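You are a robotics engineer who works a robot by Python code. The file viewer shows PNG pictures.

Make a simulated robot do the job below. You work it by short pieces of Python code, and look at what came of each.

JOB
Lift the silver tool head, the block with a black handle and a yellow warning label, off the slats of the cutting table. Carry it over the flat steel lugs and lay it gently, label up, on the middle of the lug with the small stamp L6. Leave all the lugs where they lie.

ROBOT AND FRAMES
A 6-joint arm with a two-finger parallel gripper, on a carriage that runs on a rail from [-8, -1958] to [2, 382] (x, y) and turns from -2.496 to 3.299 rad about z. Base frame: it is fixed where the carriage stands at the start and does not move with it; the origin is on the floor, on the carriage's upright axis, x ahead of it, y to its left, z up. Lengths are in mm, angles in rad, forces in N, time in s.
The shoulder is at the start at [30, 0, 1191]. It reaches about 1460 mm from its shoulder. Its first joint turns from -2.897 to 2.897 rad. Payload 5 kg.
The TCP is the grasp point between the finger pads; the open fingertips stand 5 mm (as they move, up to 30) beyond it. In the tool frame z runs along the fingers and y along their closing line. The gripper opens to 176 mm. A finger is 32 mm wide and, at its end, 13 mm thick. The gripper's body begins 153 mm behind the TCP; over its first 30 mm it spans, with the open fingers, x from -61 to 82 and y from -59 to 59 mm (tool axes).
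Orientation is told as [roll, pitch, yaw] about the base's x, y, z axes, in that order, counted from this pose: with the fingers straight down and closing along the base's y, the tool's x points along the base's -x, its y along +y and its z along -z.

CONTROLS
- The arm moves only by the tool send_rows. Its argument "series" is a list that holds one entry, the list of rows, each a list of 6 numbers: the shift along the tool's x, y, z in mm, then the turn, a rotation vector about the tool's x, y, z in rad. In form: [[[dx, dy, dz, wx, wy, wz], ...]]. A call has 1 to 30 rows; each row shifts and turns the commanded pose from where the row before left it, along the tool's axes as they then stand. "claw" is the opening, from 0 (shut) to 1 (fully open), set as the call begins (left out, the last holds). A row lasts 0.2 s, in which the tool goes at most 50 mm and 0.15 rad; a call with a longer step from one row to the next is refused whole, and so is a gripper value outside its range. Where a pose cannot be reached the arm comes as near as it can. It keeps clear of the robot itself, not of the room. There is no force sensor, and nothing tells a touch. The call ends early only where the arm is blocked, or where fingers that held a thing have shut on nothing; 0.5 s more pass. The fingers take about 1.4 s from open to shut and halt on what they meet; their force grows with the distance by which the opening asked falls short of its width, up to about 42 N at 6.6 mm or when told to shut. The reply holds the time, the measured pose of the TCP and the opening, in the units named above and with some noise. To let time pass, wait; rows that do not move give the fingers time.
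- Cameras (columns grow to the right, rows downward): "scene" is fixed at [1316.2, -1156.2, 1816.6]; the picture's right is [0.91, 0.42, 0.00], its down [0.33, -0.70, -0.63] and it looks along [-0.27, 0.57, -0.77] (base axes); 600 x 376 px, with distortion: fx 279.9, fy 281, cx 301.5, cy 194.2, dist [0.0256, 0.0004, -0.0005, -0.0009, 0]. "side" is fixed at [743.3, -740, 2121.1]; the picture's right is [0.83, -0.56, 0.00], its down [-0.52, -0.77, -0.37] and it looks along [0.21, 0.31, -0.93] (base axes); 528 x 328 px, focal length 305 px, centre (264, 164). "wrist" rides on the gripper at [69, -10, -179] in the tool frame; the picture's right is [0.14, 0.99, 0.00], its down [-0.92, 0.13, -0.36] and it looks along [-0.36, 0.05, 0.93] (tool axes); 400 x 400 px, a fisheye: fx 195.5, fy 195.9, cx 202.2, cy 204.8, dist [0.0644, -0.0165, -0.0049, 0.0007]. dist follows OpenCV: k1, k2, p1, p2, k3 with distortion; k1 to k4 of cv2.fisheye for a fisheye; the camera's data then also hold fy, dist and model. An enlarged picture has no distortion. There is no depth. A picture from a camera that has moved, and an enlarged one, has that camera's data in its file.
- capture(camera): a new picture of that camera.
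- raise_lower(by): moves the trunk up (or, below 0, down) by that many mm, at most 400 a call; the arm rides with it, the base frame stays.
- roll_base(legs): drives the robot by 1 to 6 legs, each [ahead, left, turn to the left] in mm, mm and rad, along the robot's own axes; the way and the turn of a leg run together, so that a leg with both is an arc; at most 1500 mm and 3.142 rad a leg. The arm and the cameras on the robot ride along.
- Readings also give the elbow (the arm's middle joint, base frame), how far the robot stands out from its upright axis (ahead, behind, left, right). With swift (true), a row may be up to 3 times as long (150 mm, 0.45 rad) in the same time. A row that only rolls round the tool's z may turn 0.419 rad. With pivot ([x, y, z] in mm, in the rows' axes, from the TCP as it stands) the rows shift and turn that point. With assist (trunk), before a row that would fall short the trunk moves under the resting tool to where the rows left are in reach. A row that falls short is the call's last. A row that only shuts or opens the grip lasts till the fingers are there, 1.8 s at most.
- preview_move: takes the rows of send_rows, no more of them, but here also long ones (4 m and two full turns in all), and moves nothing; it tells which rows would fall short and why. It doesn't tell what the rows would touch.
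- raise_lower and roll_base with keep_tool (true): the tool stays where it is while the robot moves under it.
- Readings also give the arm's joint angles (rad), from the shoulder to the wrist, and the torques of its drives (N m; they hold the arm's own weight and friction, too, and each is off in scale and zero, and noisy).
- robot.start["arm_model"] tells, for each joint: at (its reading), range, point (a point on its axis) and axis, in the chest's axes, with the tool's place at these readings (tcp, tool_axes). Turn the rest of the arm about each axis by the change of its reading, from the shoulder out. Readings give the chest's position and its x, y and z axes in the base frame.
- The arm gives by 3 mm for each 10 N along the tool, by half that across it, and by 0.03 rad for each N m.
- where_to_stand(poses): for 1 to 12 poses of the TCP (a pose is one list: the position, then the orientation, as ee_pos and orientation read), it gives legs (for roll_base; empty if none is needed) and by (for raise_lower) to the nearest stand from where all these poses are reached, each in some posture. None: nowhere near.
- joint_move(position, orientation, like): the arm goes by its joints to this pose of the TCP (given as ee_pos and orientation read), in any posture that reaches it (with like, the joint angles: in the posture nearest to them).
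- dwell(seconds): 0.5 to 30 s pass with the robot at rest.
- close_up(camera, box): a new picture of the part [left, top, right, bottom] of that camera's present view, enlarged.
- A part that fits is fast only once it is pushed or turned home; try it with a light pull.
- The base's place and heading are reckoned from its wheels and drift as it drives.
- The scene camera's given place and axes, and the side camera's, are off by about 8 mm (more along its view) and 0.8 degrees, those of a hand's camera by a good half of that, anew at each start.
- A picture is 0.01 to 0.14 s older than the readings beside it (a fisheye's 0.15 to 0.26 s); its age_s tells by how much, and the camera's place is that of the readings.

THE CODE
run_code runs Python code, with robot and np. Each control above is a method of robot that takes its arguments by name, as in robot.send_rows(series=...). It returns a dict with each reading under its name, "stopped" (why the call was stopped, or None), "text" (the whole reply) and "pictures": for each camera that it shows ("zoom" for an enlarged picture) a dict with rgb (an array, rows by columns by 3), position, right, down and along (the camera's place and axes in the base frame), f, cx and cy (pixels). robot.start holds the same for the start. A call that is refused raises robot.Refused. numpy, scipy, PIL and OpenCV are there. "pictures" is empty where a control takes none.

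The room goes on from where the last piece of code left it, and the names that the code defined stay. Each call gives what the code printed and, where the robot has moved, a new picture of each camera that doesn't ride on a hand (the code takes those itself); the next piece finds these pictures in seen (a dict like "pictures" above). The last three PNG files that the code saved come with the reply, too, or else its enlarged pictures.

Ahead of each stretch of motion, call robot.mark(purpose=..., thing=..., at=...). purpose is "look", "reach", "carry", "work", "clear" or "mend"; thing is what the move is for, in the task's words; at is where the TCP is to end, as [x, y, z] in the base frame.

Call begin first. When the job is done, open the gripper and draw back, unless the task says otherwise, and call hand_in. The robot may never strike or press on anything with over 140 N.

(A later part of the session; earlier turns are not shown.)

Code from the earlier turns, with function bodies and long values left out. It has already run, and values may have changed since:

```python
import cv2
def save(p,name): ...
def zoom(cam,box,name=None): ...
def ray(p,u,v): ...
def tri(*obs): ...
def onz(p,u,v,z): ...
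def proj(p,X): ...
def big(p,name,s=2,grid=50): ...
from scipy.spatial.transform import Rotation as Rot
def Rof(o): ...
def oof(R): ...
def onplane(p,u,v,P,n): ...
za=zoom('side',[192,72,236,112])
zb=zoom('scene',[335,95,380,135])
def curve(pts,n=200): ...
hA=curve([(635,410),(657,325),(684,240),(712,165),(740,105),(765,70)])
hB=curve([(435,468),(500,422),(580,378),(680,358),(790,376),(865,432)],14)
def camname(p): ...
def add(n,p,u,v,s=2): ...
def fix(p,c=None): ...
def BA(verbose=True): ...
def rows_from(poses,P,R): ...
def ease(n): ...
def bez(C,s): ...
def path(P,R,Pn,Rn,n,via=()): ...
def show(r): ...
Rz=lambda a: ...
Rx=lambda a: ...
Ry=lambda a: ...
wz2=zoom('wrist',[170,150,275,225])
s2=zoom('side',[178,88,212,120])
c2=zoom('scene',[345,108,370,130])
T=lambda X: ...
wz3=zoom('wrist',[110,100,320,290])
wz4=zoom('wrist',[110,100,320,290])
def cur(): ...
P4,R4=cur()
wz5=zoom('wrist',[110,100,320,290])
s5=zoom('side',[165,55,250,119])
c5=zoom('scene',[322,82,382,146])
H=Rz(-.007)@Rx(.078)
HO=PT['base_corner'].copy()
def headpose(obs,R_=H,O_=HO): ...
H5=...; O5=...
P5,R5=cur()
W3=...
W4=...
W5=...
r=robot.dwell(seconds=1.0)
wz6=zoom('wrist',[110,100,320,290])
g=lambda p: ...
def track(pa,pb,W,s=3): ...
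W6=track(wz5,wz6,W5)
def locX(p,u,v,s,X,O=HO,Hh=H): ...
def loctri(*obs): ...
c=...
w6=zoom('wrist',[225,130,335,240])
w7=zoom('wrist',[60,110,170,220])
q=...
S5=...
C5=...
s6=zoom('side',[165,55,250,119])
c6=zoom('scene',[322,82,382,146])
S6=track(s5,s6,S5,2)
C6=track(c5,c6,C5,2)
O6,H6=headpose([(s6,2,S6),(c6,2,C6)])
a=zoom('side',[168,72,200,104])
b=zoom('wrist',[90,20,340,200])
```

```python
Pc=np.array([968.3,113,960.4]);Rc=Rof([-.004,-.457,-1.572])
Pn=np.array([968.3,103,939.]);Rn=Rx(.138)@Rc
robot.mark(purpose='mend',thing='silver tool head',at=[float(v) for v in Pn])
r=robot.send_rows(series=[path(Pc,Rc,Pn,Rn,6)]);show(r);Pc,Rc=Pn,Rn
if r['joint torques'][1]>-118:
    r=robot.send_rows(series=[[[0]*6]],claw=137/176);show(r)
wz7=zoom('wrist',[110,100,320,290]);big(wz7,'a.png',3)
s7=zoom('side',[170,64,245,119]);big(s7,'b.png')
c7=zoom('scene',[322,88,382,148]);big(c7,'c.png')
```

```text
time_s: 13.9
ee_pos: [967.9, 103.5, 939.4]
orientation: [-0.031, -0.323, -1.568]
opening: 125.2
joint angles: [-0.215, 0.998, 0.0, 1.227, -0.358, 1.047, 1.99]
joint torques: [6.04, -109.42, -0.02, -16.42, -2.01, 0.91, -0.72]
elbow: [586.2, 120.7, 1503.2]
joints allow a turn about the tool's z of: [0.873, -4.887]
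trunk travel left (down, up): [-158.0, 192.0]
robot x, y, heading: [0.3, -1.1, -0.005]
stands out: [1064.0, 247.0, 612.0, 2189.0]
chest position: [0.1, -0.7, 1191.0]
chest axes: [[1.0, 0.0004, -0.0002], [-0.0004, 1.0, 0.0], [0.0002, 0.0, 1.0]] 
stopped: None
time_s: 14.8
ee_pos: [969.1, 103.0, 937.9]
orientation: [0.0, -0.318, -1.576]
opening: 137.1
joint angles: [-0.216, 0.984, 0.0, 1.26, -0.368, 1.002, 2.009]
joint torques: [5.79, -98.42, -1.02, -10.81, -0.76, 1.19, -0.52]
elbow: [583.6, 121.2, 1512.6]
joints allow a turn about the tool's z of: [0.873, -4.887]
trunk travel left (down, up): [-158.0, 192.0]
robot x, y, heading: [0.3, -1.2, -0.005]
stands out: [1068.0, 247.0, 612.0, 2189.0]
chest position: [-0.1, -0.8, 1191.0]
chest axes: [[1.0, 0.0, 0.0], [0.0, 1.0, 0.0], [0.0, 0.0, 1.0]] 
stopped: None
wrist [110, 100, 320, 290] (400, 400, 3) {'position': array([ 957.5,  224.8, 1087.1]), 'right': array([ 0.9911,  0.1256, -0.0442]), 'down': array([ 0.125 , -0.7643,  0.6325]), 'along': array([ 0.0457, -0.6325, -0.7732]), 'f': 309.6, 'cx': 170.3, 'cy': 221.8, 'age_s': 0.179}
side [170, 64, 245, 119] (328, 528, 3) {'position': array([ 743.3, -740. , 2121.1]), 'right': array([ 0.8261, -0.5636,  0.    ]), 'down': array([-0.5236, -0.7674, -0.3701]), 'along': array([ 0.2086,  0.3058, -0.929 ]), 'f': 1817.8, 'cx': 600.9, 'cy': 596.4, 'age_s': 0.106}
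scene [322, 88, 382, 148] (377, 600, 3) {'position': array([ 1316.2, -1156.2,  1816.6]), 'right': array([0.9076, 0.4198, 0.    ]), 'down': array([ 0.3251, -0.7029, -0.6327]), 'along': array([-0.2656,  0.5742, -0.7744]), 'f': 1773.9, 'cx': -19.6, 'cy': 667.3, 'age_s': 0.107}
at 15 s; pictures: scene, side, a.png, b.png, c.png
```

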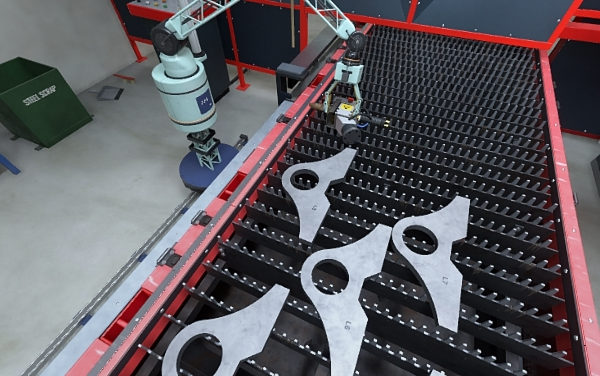

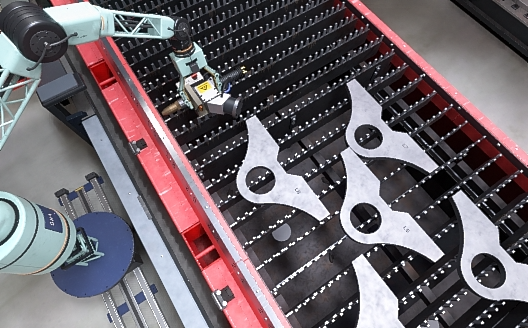

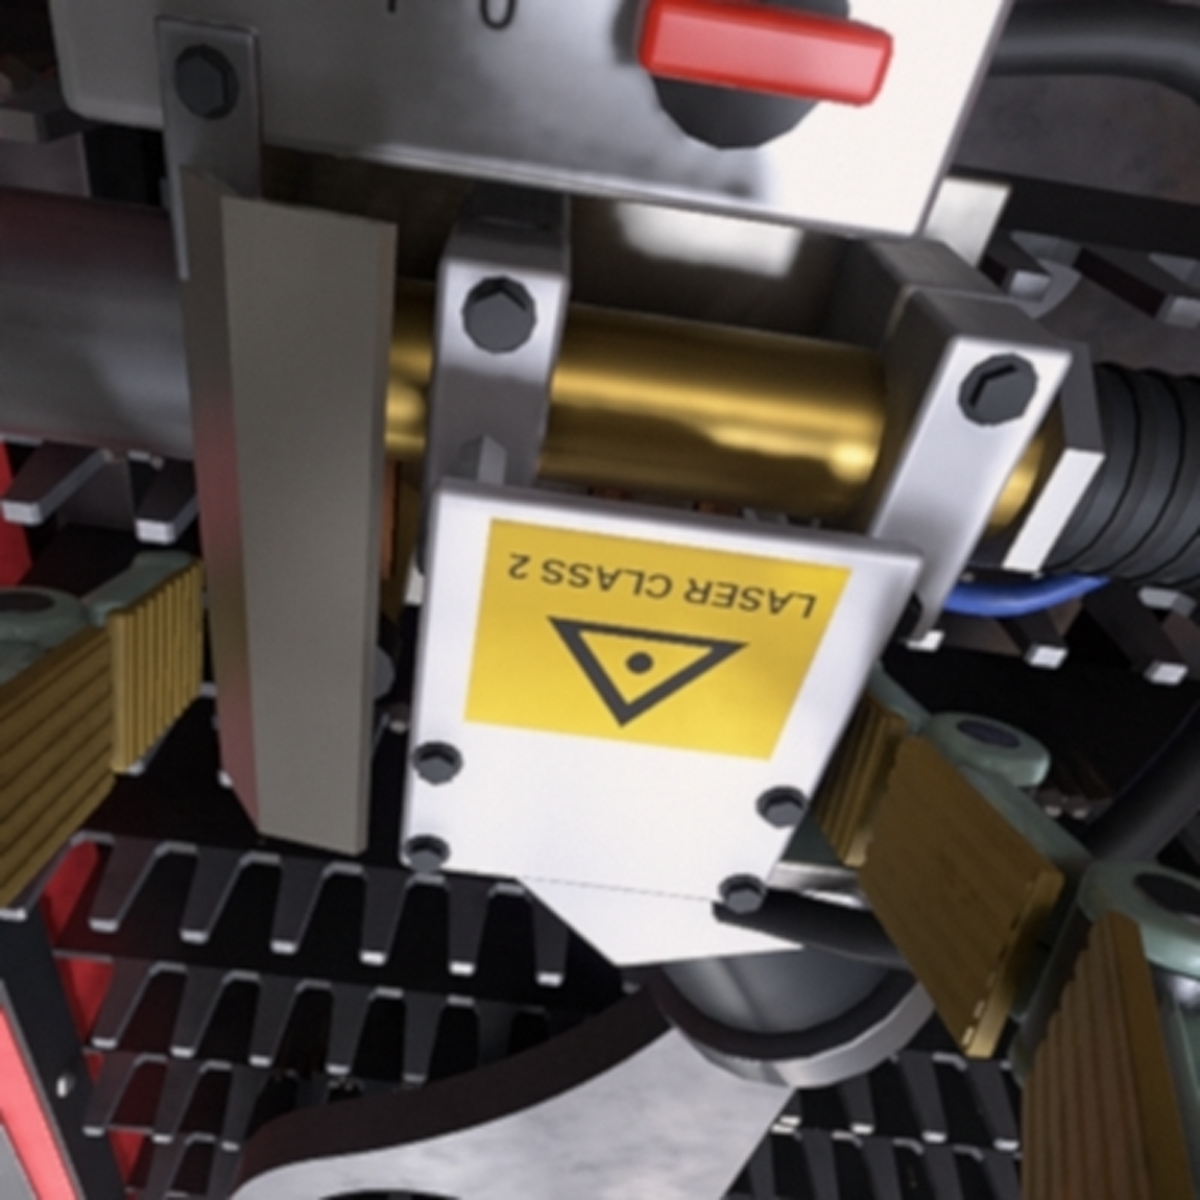

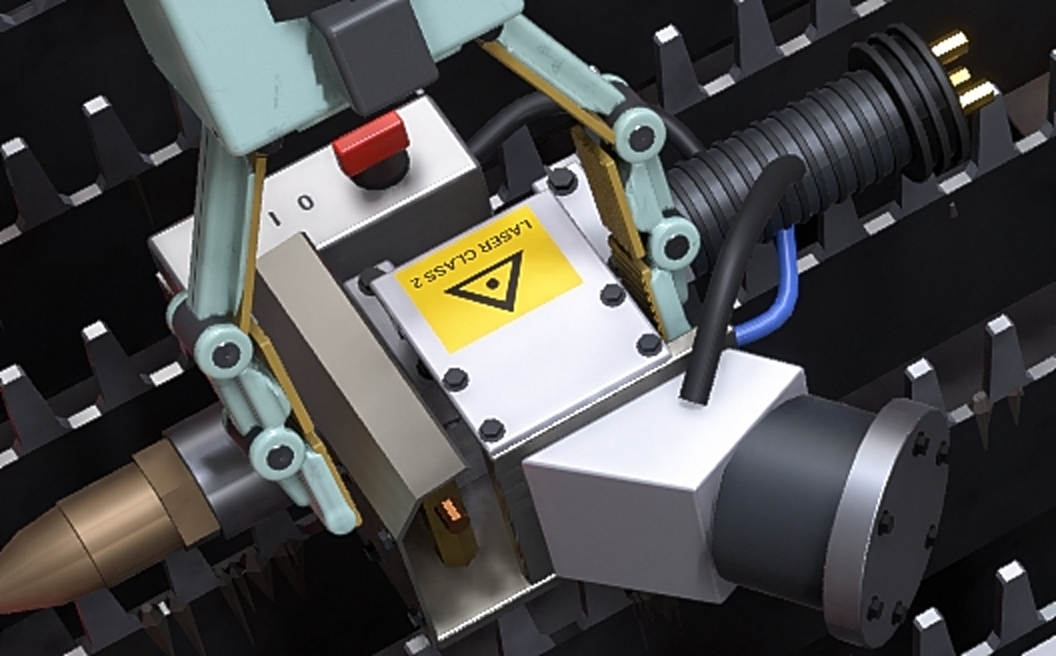

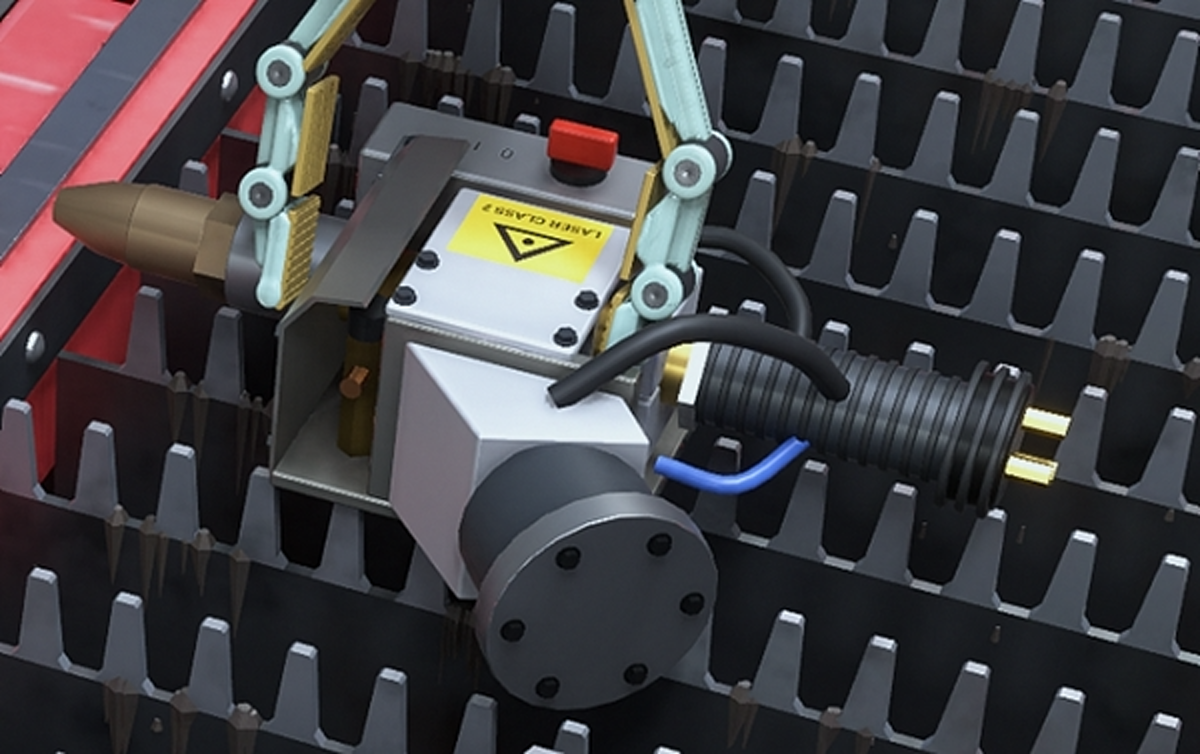

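```python
S7=dict(label=(493,284),b1=(455,378),b2=(492,429),b3=(612,294),b4=(649,345),cb1=(562,179),w1=(524,462),w2=(694,489),w3=(802,368),base_corner=(438,642),sh1=(467,467),sh2=(305,233),d0=(886,521),d1=(921,443),d5=(875,607))
C7=dict(label=(528,241),b1=(427,258),b2=(404,295),b3=(586,299),b4=(565,336),w1=(407,342),w2=(480,438),w3=(647,442),base_corner=(274,475),sh2=(471,142),d0=(569,558),d1=(660,544),d2=(692,604),d3=(635,674),d4=(547,687),d5=(512,630))
W7=dict(label=(640,663),b1=(435,766),b2=(424,859),b3=(784,810),b4=(743,897),cb1=(1001,396),sh2=(397,225),col1=(1072,356))
O7,H7=headpose([(s7,2,S7),(c7,2,C7),(wz7,3,W7)])
P7,R7=cur()
J={}
for n,a,b in [('L1',(225,353),(279,71)),('L2',(279,457),(261,194)),('R1',(641,136),(688,172)),('R2',(676,245),(656,293))]:
    J[n]=loctri((s7,*a,2,O7,H7),(c7,*b,2,O7,H7))[0];print(n,J[n],'tool',(R7.T@(O7+H7@J[n]-P7)).round(1))
print('tcp local',H7.T@(P7-O7),H7.T@(Pc-O7));print((H7.T@R7).round(3))
for n,uv,y in [('L2',(18,603),-86),('R2',(990,736),88),('padtop+',(115,612),-68),('padtop-',(122,772),-68),('tip+',(203,560),-68),('tip-',(200,695),-68)]:
    X=onplane(fix(wz7),uv[0]/3,uv[1]/3,P7+R7[:,1]*y,R7[:,1]);print(n,(R7.T@(X-P7)).round(1),(H7.T@(X-O7)).round(1))
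HOSE=[]
for b in hB:
    best=min((tri((fix(za),*a),(fix(zb),*b)) for a in hA),key=lambda r:abs(r[1][0]));HOSE.append(H.T@(best[0]-HO))
print(np.round(HOSE,0))
a=zoom('side',[172,82,202,112]);big(a,'a.png')
b=zoom('wrist',[235,180,345,290]);big(b,'b.png',2)
c=zoom('scene',[345,94,369,118]);big(c,'c.png')
```

```text
rms 1.38 O [906.3  64.5 854.4] rpy [0.    0.007 0.001]
L1 [-26.1  44.5 164.3] tool [-20.2 -87.8 -78.6]
L2 [-24.9  29.3 116. ] tool [-19.5 -86.8 -28. ]
R1 [148.6  43.1 164.6] tool [-20.1  87.  -77.6]
R2 [147.4  27.7 117.6] tool [-20.   85.5 -28.1]
tcp local [62.21394112 38.46491172 83.97032325] [61.40579678 38.4663437  85.06435281]
[[ 0.008  1.     0.005]
 [ 0.95  -0.006 -0.313]
 [-0.313  0.007 -0.95 ]]
L2 [ 16.  -86.  -32.7] [-23.8  64.5 109.3]
R2 [  9.6  88.  -17.7] [150.2  52.6  98.5]
padtop+ [ 18.9 -68.  -38.5] [ -5.8  68.9 114.1]
padtop- [-10.7 -68.  -36.3] [ -6.1  40.1 121.3]
tip+ [ 15.7 -68.    6.2] [-5.6 51.9 72.7]
tip- [-14.5 -68.    6.4] [-5.9 23.2 82. ]
[[123. -19.  91.]
 [129. -15.  97.]
 [135. -10. 102.]
 [142.  -5. 107.]
 [149.   0. 112.]
 [156.   6. 114.]
 [164.  13. 115.]
 [172.  20. 113.]
 [180.  28. 110.]
 [189.  37. 104.]
 [197.  46.  98.]
 [205.  55.  88.]
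 [213.  65.  76.]
 [220.  76.  61.]]
side [172, 82, 202, 112] (328, 528, 3) {'position': array([ 743.3, -740. , 2121.1]), 'right': array([ 0.8261, -0.5636,  0.    ]), 'down': array([-0.5236, -0.7674, -0.3701]), 'along': array([ 0.2086,  0.3058, -0.929 ]), 'f': 3332.7, 'cx': 1105.9, 'cy': 896.5, 'age_s': 0.106}
wrist [235, 180, 345, 290] (400, 400, 3) {'position': array([ 957.5,  224.8, 1087.1]), 'right': array([ 0.9911,  0.1256, -0.0442]), 'down': array([ 0.125 , -0.7643,  0.6325]), 'along': array([ 0.0457, -0.6325, -0.7732]), 'f': 530.2, 'cx': -90.2, 'cy': 93.7, 'age_s': 0.179}
scene [345, 94, 369, 118] (377, 600, 3) {'position': array([ 1316.2, -1156.2,  1816.6]), 'right': array([0.9076, 0.4198, 0.    ]), 'down': array([ 0.3251, -0.7029, -0.6327]), 'along': array([-0.2656,  0.5742, -0.7744]), 'f': 4383.7, 'cx': -566.9, 'cy': 1558.6, 'age_s': 0.107}
at 15 s; pictures: a.png, b.png, c.png
```

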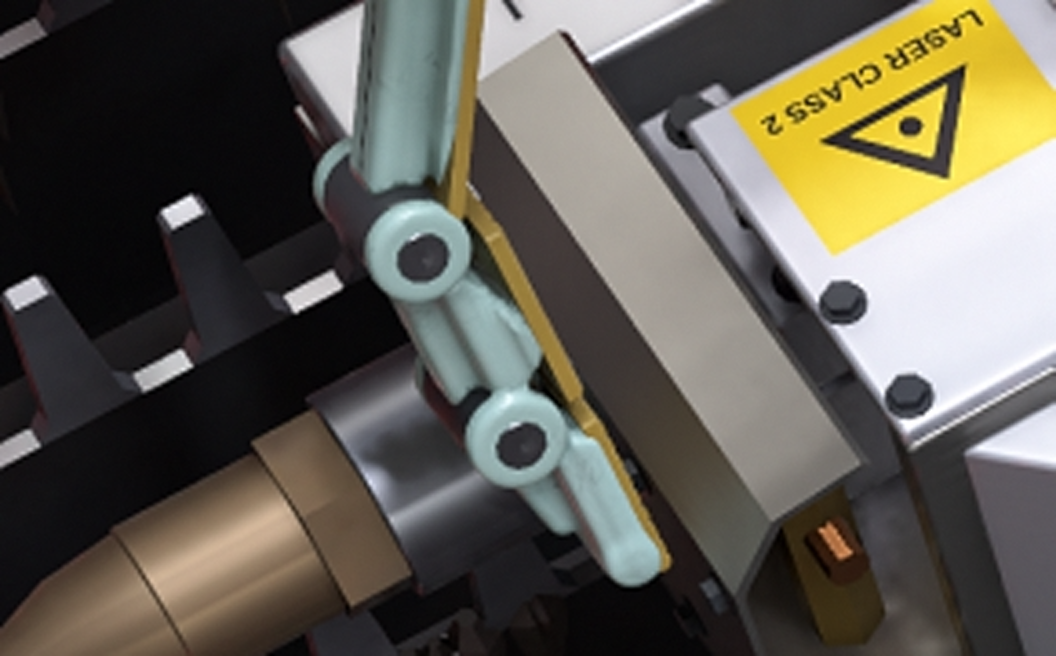

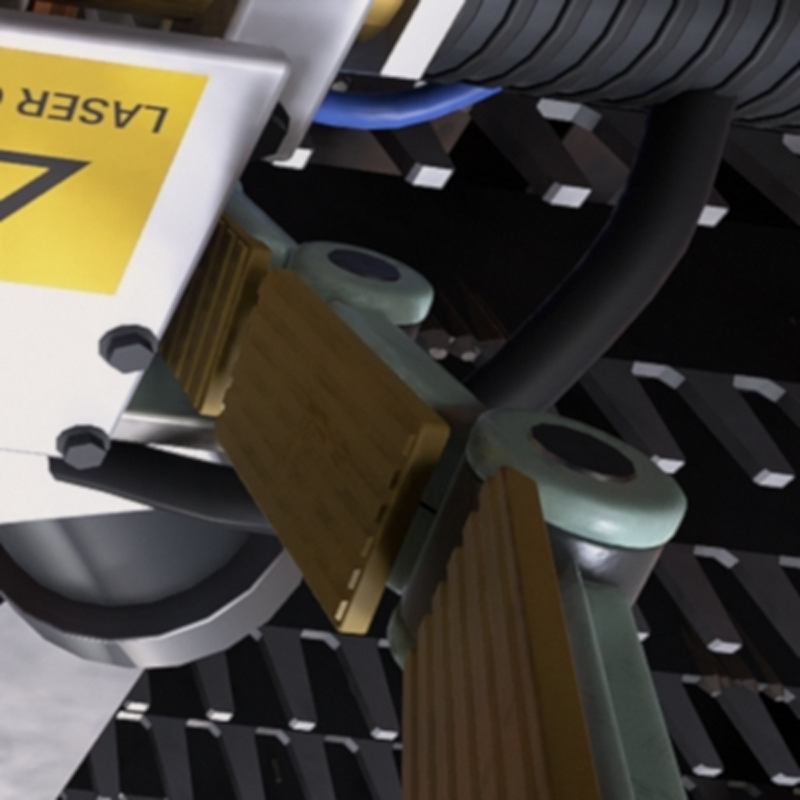

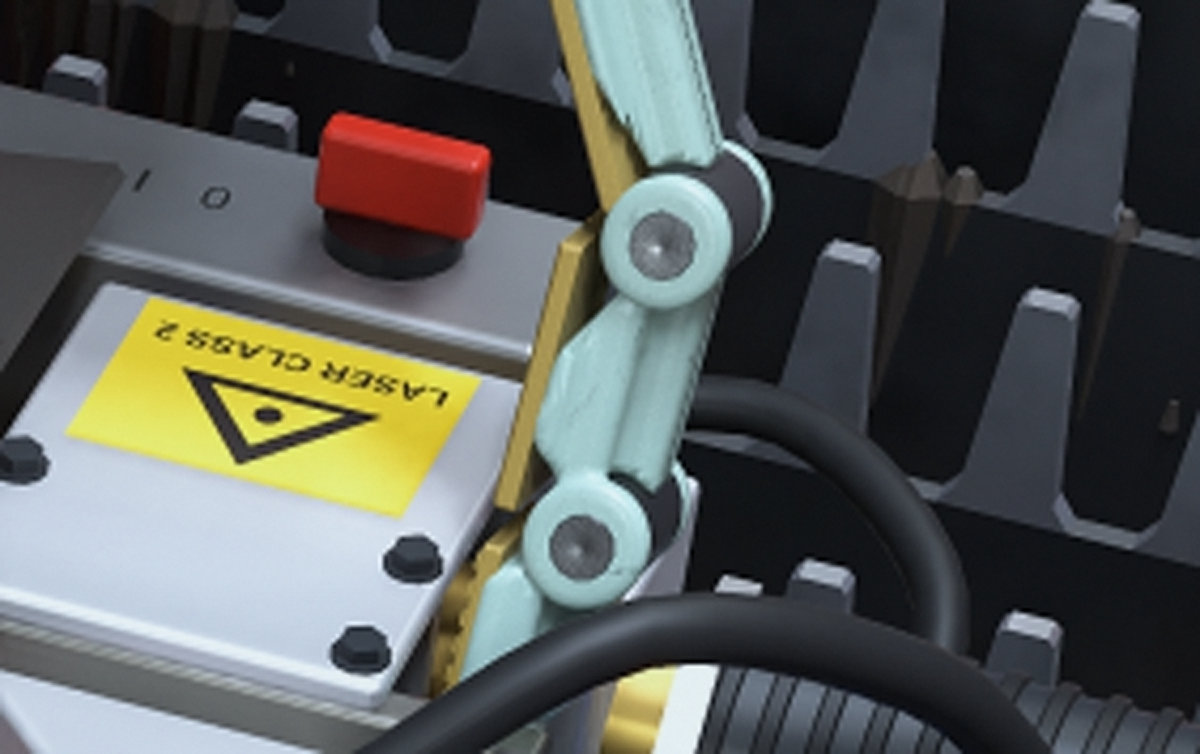

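```python
O7,H7=headpose([(s7,2,S7),(c7,2,C7)])
k2=np.mean([tri((fix(s7),a[0]/2,a[1]/2),(fix(c7),b[0]/2,b[1]/2))[0] for a,b in [((279,457),(261,194)),((676,245),(656,293))]],0)
tipT=Rc.T@(k2-Pc)+[16.3,0,47];print('tipT',tipT,'tip local',H7.T@(Pc+Rc@tipT-O7))
tip0=Pc+Rc@tipT;tl=H7.T@(tip0-O7)
tip1=O7+H7@np.array([tl[0],36.8,47])
ang=.318+.21
poses=[]
for s in ease(10):
    R=Rx(ang*s)@Rc;poses.append((tip0*(1-s)+tip1*s-R@tipT,R))
rows=rows_from(poses,Pc,Rc);print(poses[-1][0],oof(poses[-1][1]))
pv=robot.preview_move(series=[rows])['text'];print(pv)
if 'every row' in pv:
    robot.mark(purpose='mend',thing='silver tool head',at=[float(v) for v in poses[-1][0]])
    r=robot.send_rows(series=[rows]);show(r);Pc,Rc=poses[-1]
wz8=zoom('wrist',[110,100,320,290]);big(wz8,'a.png',3)
s8=zoom('side',[170,64,245,119]);big(s8,'b.png')
c8=zoom('scene',[322,88,382,148]);big(c8,'c.png')
```

```text
rms 0.46 O [907.2  64.7 854.7] rpy [ 0.002  0.002 -0.005]
tipT [-3.16819061 -0.20229675 19.7830268 ] tip local [60.47354325 29.58598955 66.57250459]
[968.2932756  100.04365899 921.66322788] [-0.00476023  0.20899959 -1.57190051]
every row is in reach
time_s: 17.3
ee_pos: [968.3, 101.4, 921.5]
orientation: [-0.003, 0.208, -1.57]
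opening: 137.1
joint angles: [-0.035, 0.962, 0.0, 1.337, 0.276, 0.859, 1.421]
joint torques: [6.99, -98.08, -1.28, -14.0, 1.37, 1.12, -0.52]
elbow: [586.8, 19.5, 1527.1]
joints allow a turn about the tool's z of: [1.571, -4.363]
trunk travel left (down, up): [-158.0, 192.0]
robot x, y, heading: [0.3, -1.2, -0.005]
stands out: [1068.0, 247.0, 612.0, 2189.0]
chest position: [-0.1, -0.9, 1191.0]
chest axes: [[1.0, 0.0, 0.0], [0.0, 1.0, 0.0], [0.0, 0.0, 1.0]] 
stopped: None
wrist [110, 100, 320, 290] (400, 400, 3) {'position': array([ 958.1,  131.8, 1111.4]), 'right': array([0.9903, 0.137 , 0.0241]), 'down': array([ 0.1313, -0.9778,  0.1636]), 'along': array([ 0.0461, -0.1588, -0.9862]), 'f': 309.6, 'cx': 170.3, 'cy': 221.8, 'age_s': 0.16}
side [170, 64, 245, 119] (328, 528, 3) {'position': array([ 743.3, -740. , 2121.1]), 'right': array([ 0.8261, -0.5636,  0.    ]), 'down': array([-0.5236, -0.7674, -0.3701]), 'along': array([ 0.2086,  0.3058, -0.929 ]), 'f': 1817.8, 'cx': 600.9, 'cy': 596.4, 'age_s': 0.12}
scene [322, 88, 382, 148] (377, 600, 3) {'position': array([ 1316.2, -1156.2,  1816.6]), 'right': array([0.9076, 0.4198, 0.    ]), 'down': array([ 0.3251, -0.7029, -0.6327]), 'along': array([-0.2656,  0.5742, -0.7744]), 'f': 1773.9, 'cx': -19.6, 'cy': 667.3, 'age_s': 0.121}
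at 17 s; pictures: scene, side, a.png, b.png, c.png
```

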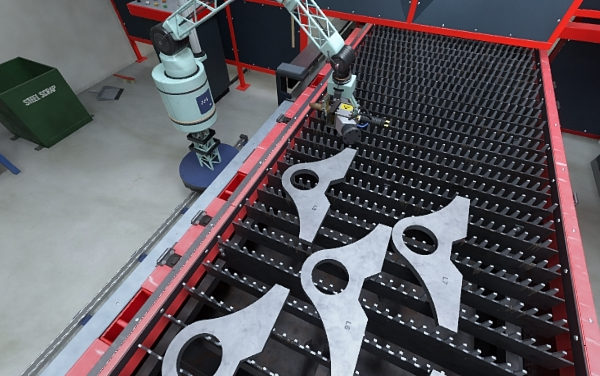

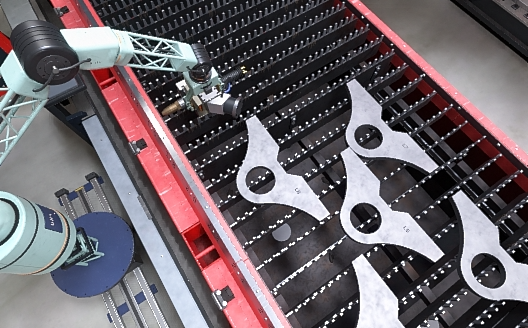

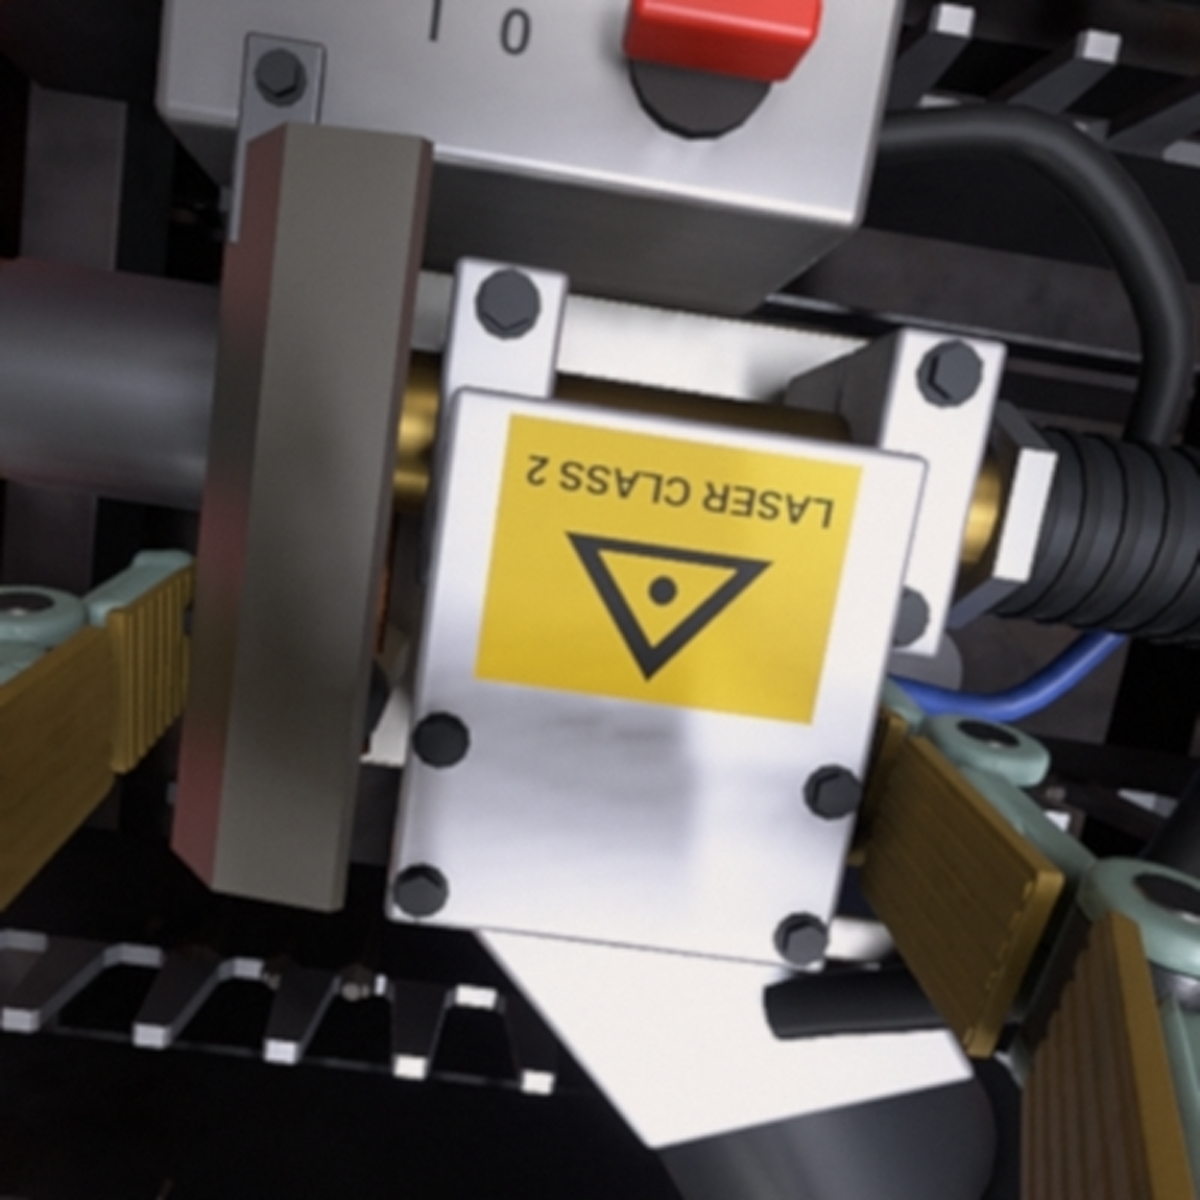

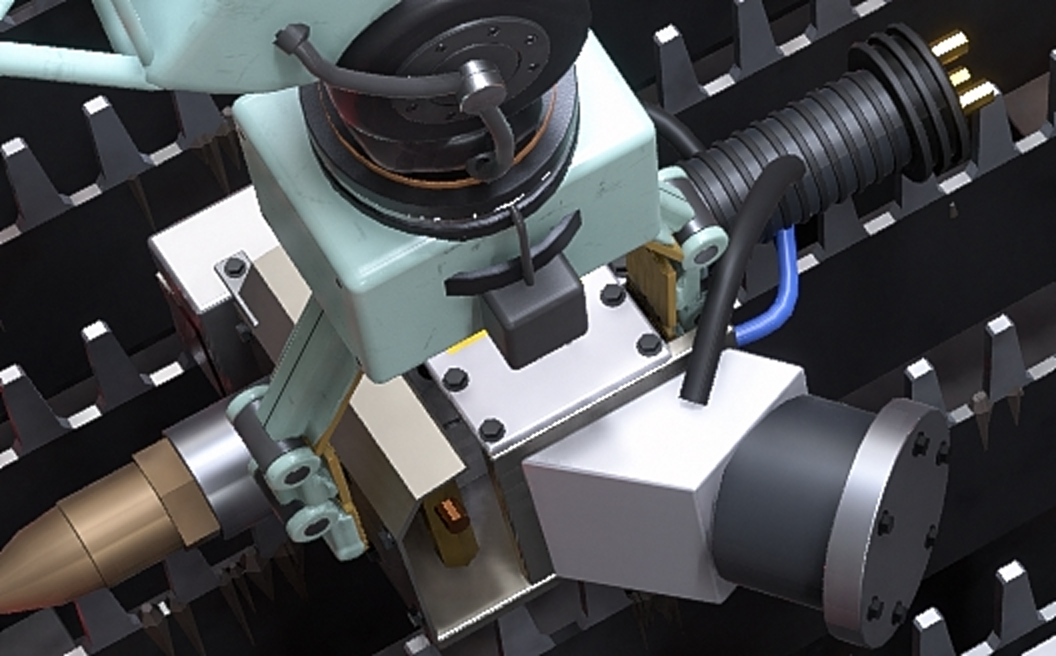

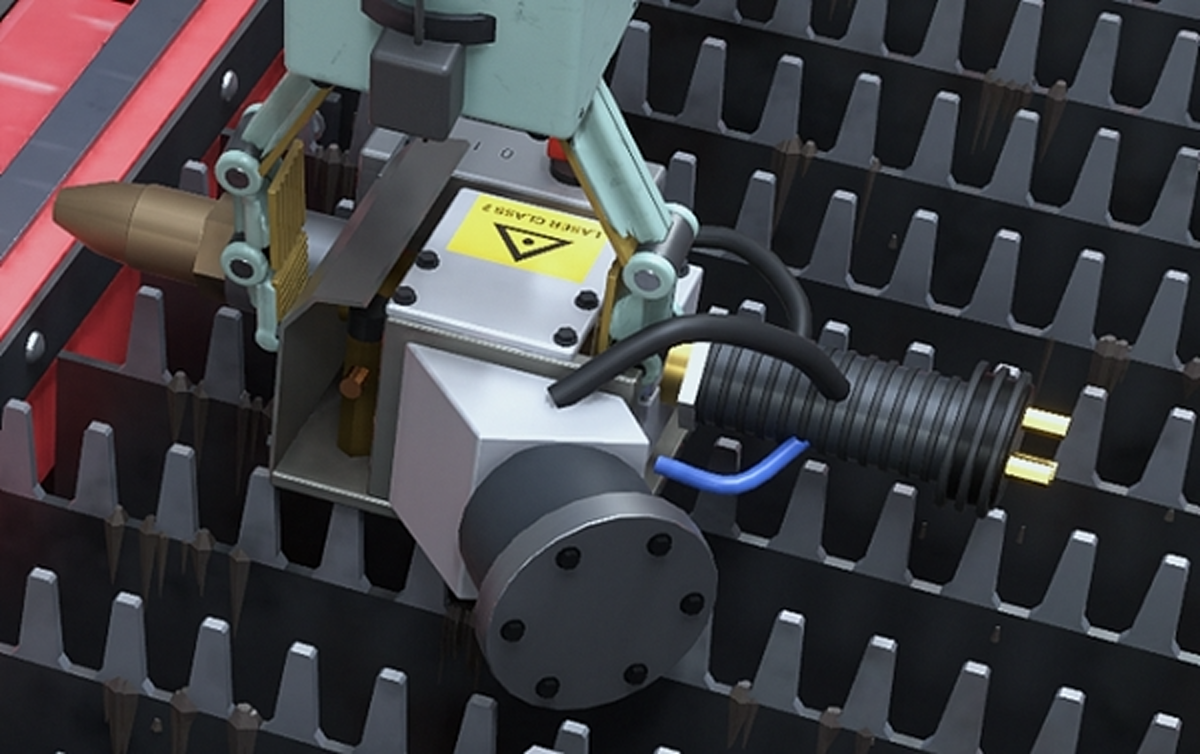

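```python
for n,a,b in [('L1',(296,474),(237,177)),('L2',(316,526),(241,268)),('R1',(706,252),(647,280))]:
    print(n,loctri((s8,*a,2,O7,H7),(c8,*b,2,O7,H7)))
def about(P,R,C,ang,n,shift=(0,0,0),axis=Rx):
    return [(C+axis(ang*s)@(P-C)+np.array(shift)*s,axis(ang*s)@R) for s in ease(n)]
poses=about(Pc,Rc,O7+H7@np.array([61,33,66]),.17,4)
robot.mark(purpose='mend',thing='silver tool head',at=[float(v) for v in poses[-1][0]])
r=robot.send_rows(series=[[[0]*6]],claw=0);show(r)
r=robot.send_rows(series=[rows_from(poses,Pc,Rc)]);show(r);Pc,Rc=poses[-1];print(Pc,oof(Rc))
def defl():
    P,R=cur();print('defl',(P-Pc).round(1),Rot.from_matrix(R@Rc.T).as_rotvec().round(3))
defl()
wz9=zoom('wrist',[110,100,320,290]);big(wz9,'a.png',3)
s9=zoom('side',[170,64,245,119]);big(s9,'b.png')
c9=zoom('scene',[322,88,382,148]);big(c9,'c.png')
```

```text
L1 (array([-26.6,   1.8, 139.7]), [0.1, 0.1])
L2 (array([-25.6,  11.8,  90.7]), [0.3, 0.3])
R1 (array([148.2,   2.7, 139.4]), [0.3, 0.3])
time_s: 18.4
ee_pos: [967.0, 100.9, 922.2]
orientation: [-0.022, 0.207, -1.575]
opening: 124.9
joint angles: [-0.033, 0.967, 0.0, 1.319, 0.271, 0.887, 1.429]
joint torques: [6.8, -95.56, 0.02, -17.13, 0.62, 2.14, -0.31]
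elbow: [589.3, 18.5, 1522.1]
joints allow a turn about the tool's z of: [1.571, -4.363]
trunk travel left (down, up): [-158.0, 192.0]
robot x, y, heading: [0.3, -1.2, -0.005]
stands out: [1063.0, 247.0, 612.0, 2189.0]
chest position: [-0.3, -0.8, 1191.0]
chest axes: [[1.0, -0.0001, 0.0001], [0.0001, 1.0, 0.0], [-0.0001, 0.0, 1.0]] 
stopped: None
time_s: 19.5
ee_pos: [967.0, 99.9, 920.8]
orientation: [-0.023, 0.322, -1.575]
opening: 124.9
joint angles: [0.005, 0.977, 0.0, 1.323, 0.412, 0.908, 1.299]
joint torques: [8.9, -106.51, -0.4, -10.28, 6.74, -0.76, -1.75]
elbow: [594.7, -3.6, 1517.6]
joints allow a turn about the tool's z of: [1.745, -4.189]
trunk travel left (down, up): [-158.0, 192.0]
robot x, y, heading: [0.3, -1.0, -0.005]
stands out: [1063.0, 247.0, 612.0, 2189.0]
chest position: [-0.1, -0.2, 1191.0]
chest axes: [[1.0, 0.0005, 0.0], [-0.0005, 1.0, -0.0004], [0.0, 0.0004, 1.0]] 
stopped: None
[968.2932756   99.83025806 922.12953047] [-0.0049613   0.37899948 -1.57195899]
defl [-1.3  0.1 -1.3] [-0.057  0.017  0.003]
wrist [110, 100, 320, 290] (400, 400, 3) {'position': array([ 962. ,  109.9, 1113.6]), 'right': array([0.9905, 0.1356, 0.0227]), 'down': array([ 0.1344, -0.9898,  0.0478]), 'along': array([ 0.029 , -0.0443, -0.9986]), 'f': 309.6, 'cx': 170.3, 'cy': 221.8, 'age_s': 0.158}
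side [170, 64, 245, 119] (328, 528, 3) {'position': array([ 743.3, -740. , 2121.1]), 'right': array([ 0.8261, -0.5636,  0.    ]), 'down': array([-0.5236, -0.7674, -0.3701]), 'along': array([ 0.2086,  0.3058, -0.929 ]), 'f': 1817.8, 'cx': 600.9, 'cy': 596.4, 'age_s': 0.118}
scene [322, 88, 382, 148] (377, 600, 3) {'position': array([ 1316.2, -1156.2,  1816.6]), 'right': array([0.9076, 0.4198, 0.    ]), 'down': array([ 0.3251, -0.7029, -0.6327]), 'along': array([-0.2656,  0.5742, -0.7744]), 'f': 1773.9, 'cx': -19.6, 'cy': 667.3, 'age_s': 0.119}
at 19 s; pictures: scene, side, a.png, b.png, c.png
```

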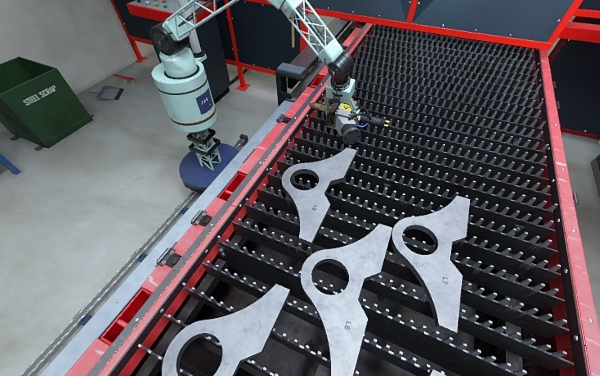

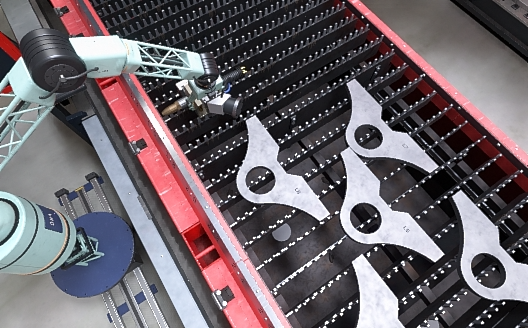

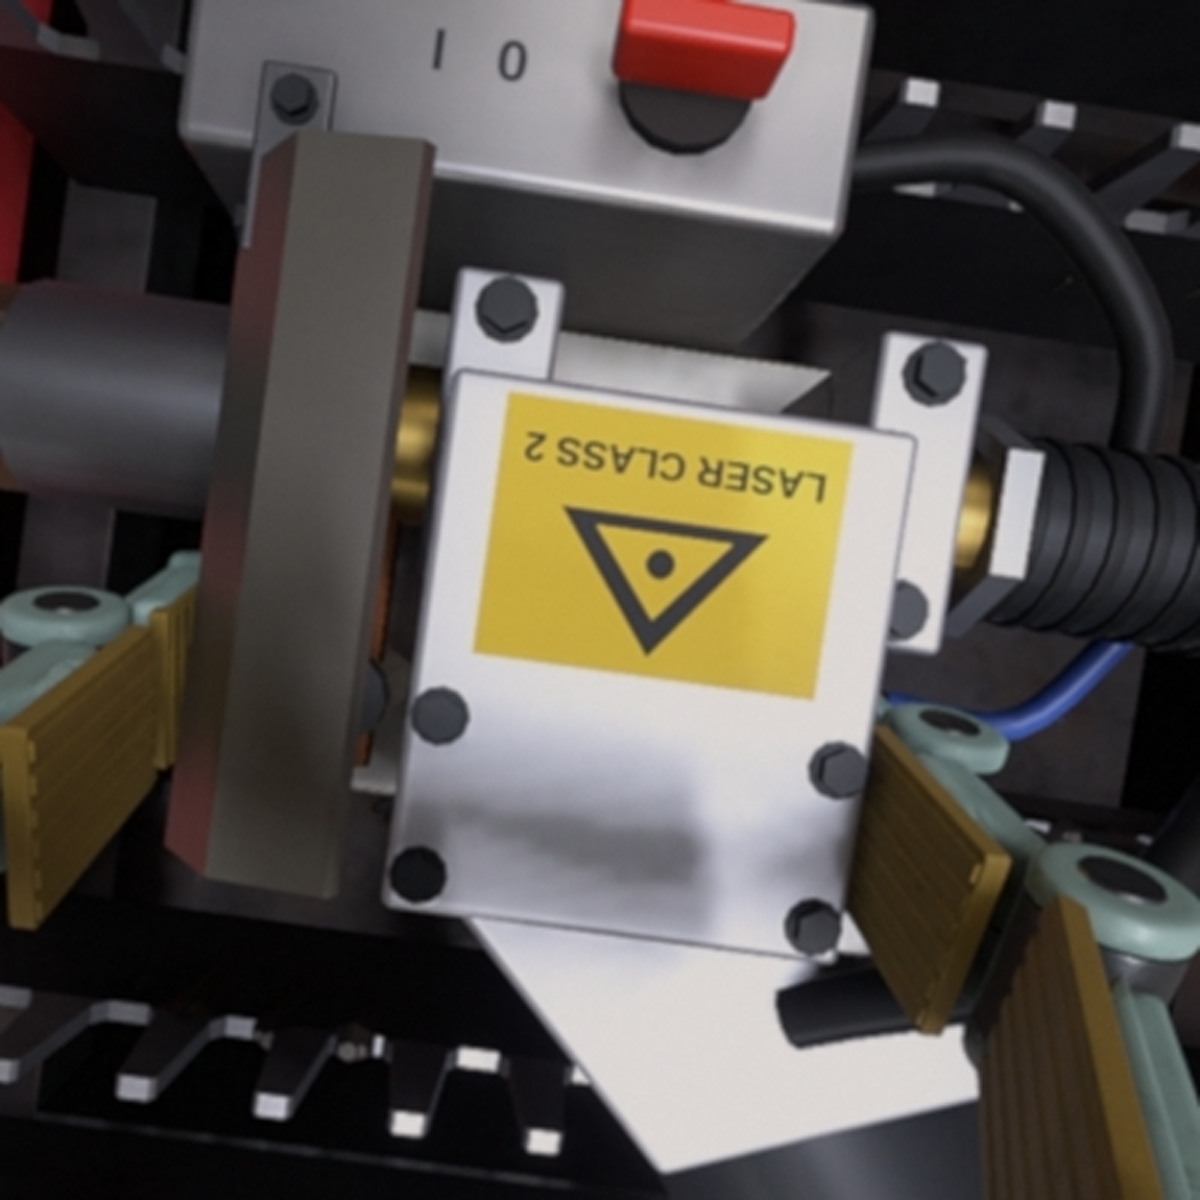

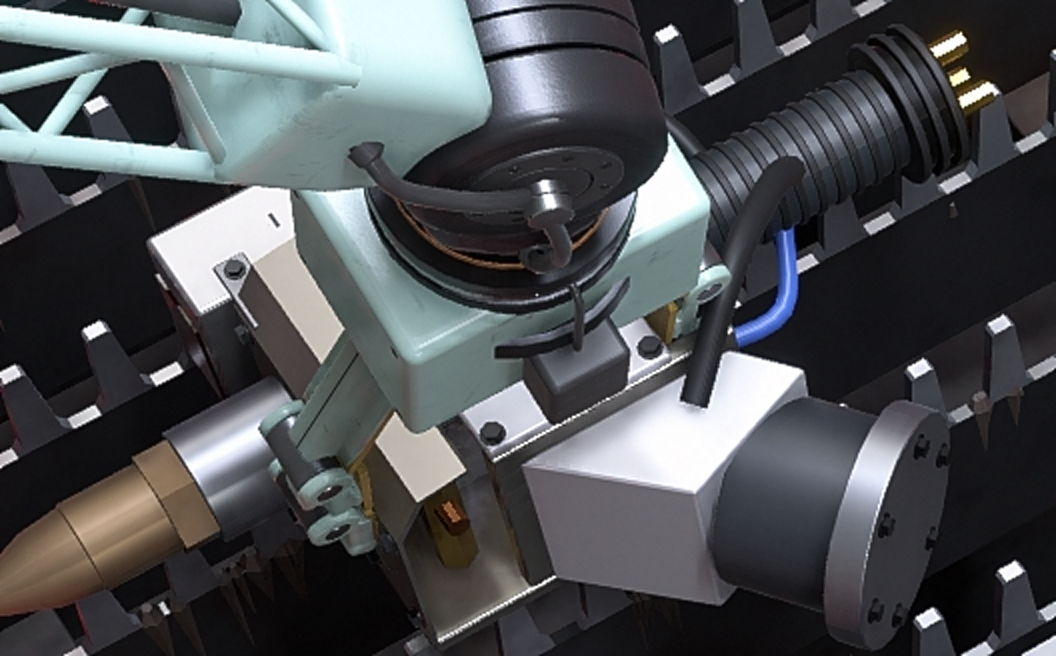

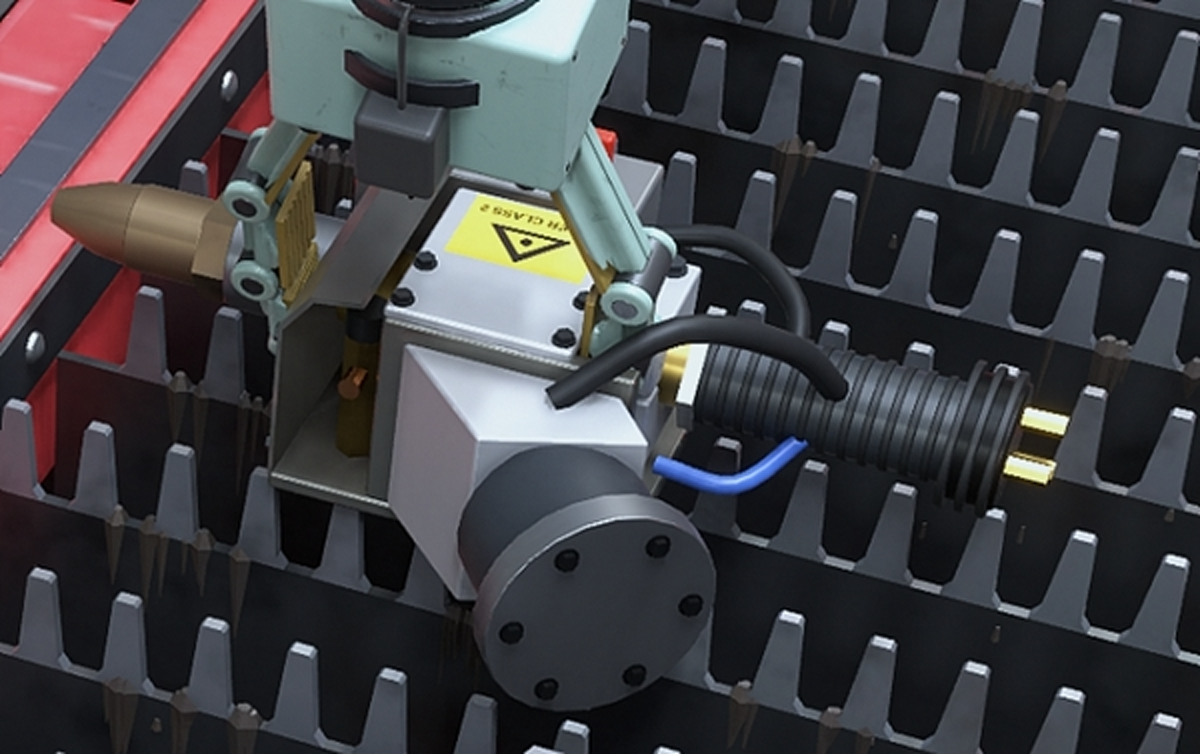

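```python
W9=dict(label=(660,565),b1=(439,716),b2=(418,875),b3=(839,771),b4=(813,928),cb1=(936,373),sh2=(437,147),col1=(989,347),w2=(665,1173),cv2=(917,436))
ref9=dict(wz9);P9,R9=cur()
def inhand(p,W):
    q=dict(ref9);O,Hh=headpose([(q,3,W)],H7,O7)
    tcp=q['position']-R9@np.array([69,-10,-179])
    print('tcp local',(Hh.T@(tcp-O)).round(2),'rel',oof(Hh.T@R9).round(3))
inhand(wz9,W9)
poses=about(Pc,Rc,O7+H7@np.array([61,-85,-4]),.2,8,shift=(0,0,28))
robot.mark(purpose='carry',thing='silver tool head',at=[float(v) for v in poses[-1][0]])
r=robot.send_rows(series=[rows_from(poses,Pc,Rc)]);show(r);Pc,Rc=poses[-1];print(Pc,oof(Rc));defl()
wz10=zoom('wrist',[110,100,320,290]);big(wz10,'a.png',3)
inhand(wz10,track(wz9,wz10,W9))
s10=zoom('side',[165,60,250,124]);big(s10,'b.png')
c10=zoom('scene',[322,82,382,150]);big(c10,'c.png')
```

```text
rms 0.77 O [908.6  65.2 849.7] rpy [-0.008 -0.02  -0.005]
tcp local [60.52 35.63 71.23] rel [-0.044  0.33  -1.577]
time_s: 21.6
ee_pos: [968.1, 82.8, 969.9]
orientation: [-0.052, 0.54, -1.607]
opening: 124.9
joint angles: [0.093, 0.969, 0.0, 1.295, 0.623, 1.063, 1.138]
joint torques: [7.04, -144.94, -0.47, -24.61, 10.6, 4.18, -1.5]
elbow: [588.2, -53.6, 1521.3]
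joints allow a turn about the tool's z of: [1.92, -4.014]
trunk travel left (down, up): [-158.0, 192.0]
robot x, y, heading: [0.3, -1.2, -0.005]
stands out: [1064.0, 247.0, 612.0, 2189.0]
chest position: [1.6, -0.2, 1190.5]
chest axes: [[1.0, -0.0001, -0.0016], [0.0001, 1.0, -0.0001], [0.0016, 0.0001, 1.0]] 
stopped: None
[968.2932756   83.17094017 972.6304272 ] [-0.00523727  0.57899933 -1.57208682]
defl [-0.2 -0.4 -2.7] [-0.038  0.04  -0.01 ]
wrist [110, 100, 320, 290] (400, 400, 3) {'position': array([ 966.6,   49.5, 1159.4]), 'right': array([0.9939, 0.1066, 0.0281]), 'down': array([ 0.1099, -0.979 , -0.1721]), 'along': array([ 0.0092,  0.1741, -0.9847]), 'f': 309.6, 'cx': 170.3, 'cy': 221.8, 'age_s': 0.172}
rms 1.93 O [908.5  65.3 849.3] rpy [-0.008 -0.022 -0.003]
tcp local [60.84 35.48 71.38] rel [-0.047  0.33  -1.58 ]
side [165, 60, 250, 124] (328, 528, 3) {'position': array([ 743.3, -740. , 2121.1]), 'right': array([ 0.8261, -0.5636,  0.    ]), 'down': array([-0.5236, -0.7674, -0.3701]), 'along': array([ 0.2086,  0.3058, -0.929 ]), 'f': 1562.2, 'cx': 553.6, 'cy': 533.0, 'age_s': 0.099}
scene [322, 82, 382, 150] (377, 600, 3) {'position': array([ 1316.2, -1156.2,  1816.6]), 'right': array([0.9076, 0.4198, 0.    ]), 'down': array([ 0.3251, -0.7029, -0.6327]), 'along': array([-0.2656,  0.5742, -0.7744]), 'f': 1565.6, 'cx': 17.9, 'cy': 622.2, 'age_s': 0.1}
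at 22 s; pictures: scene, side, a.png, b.png, c.png
```

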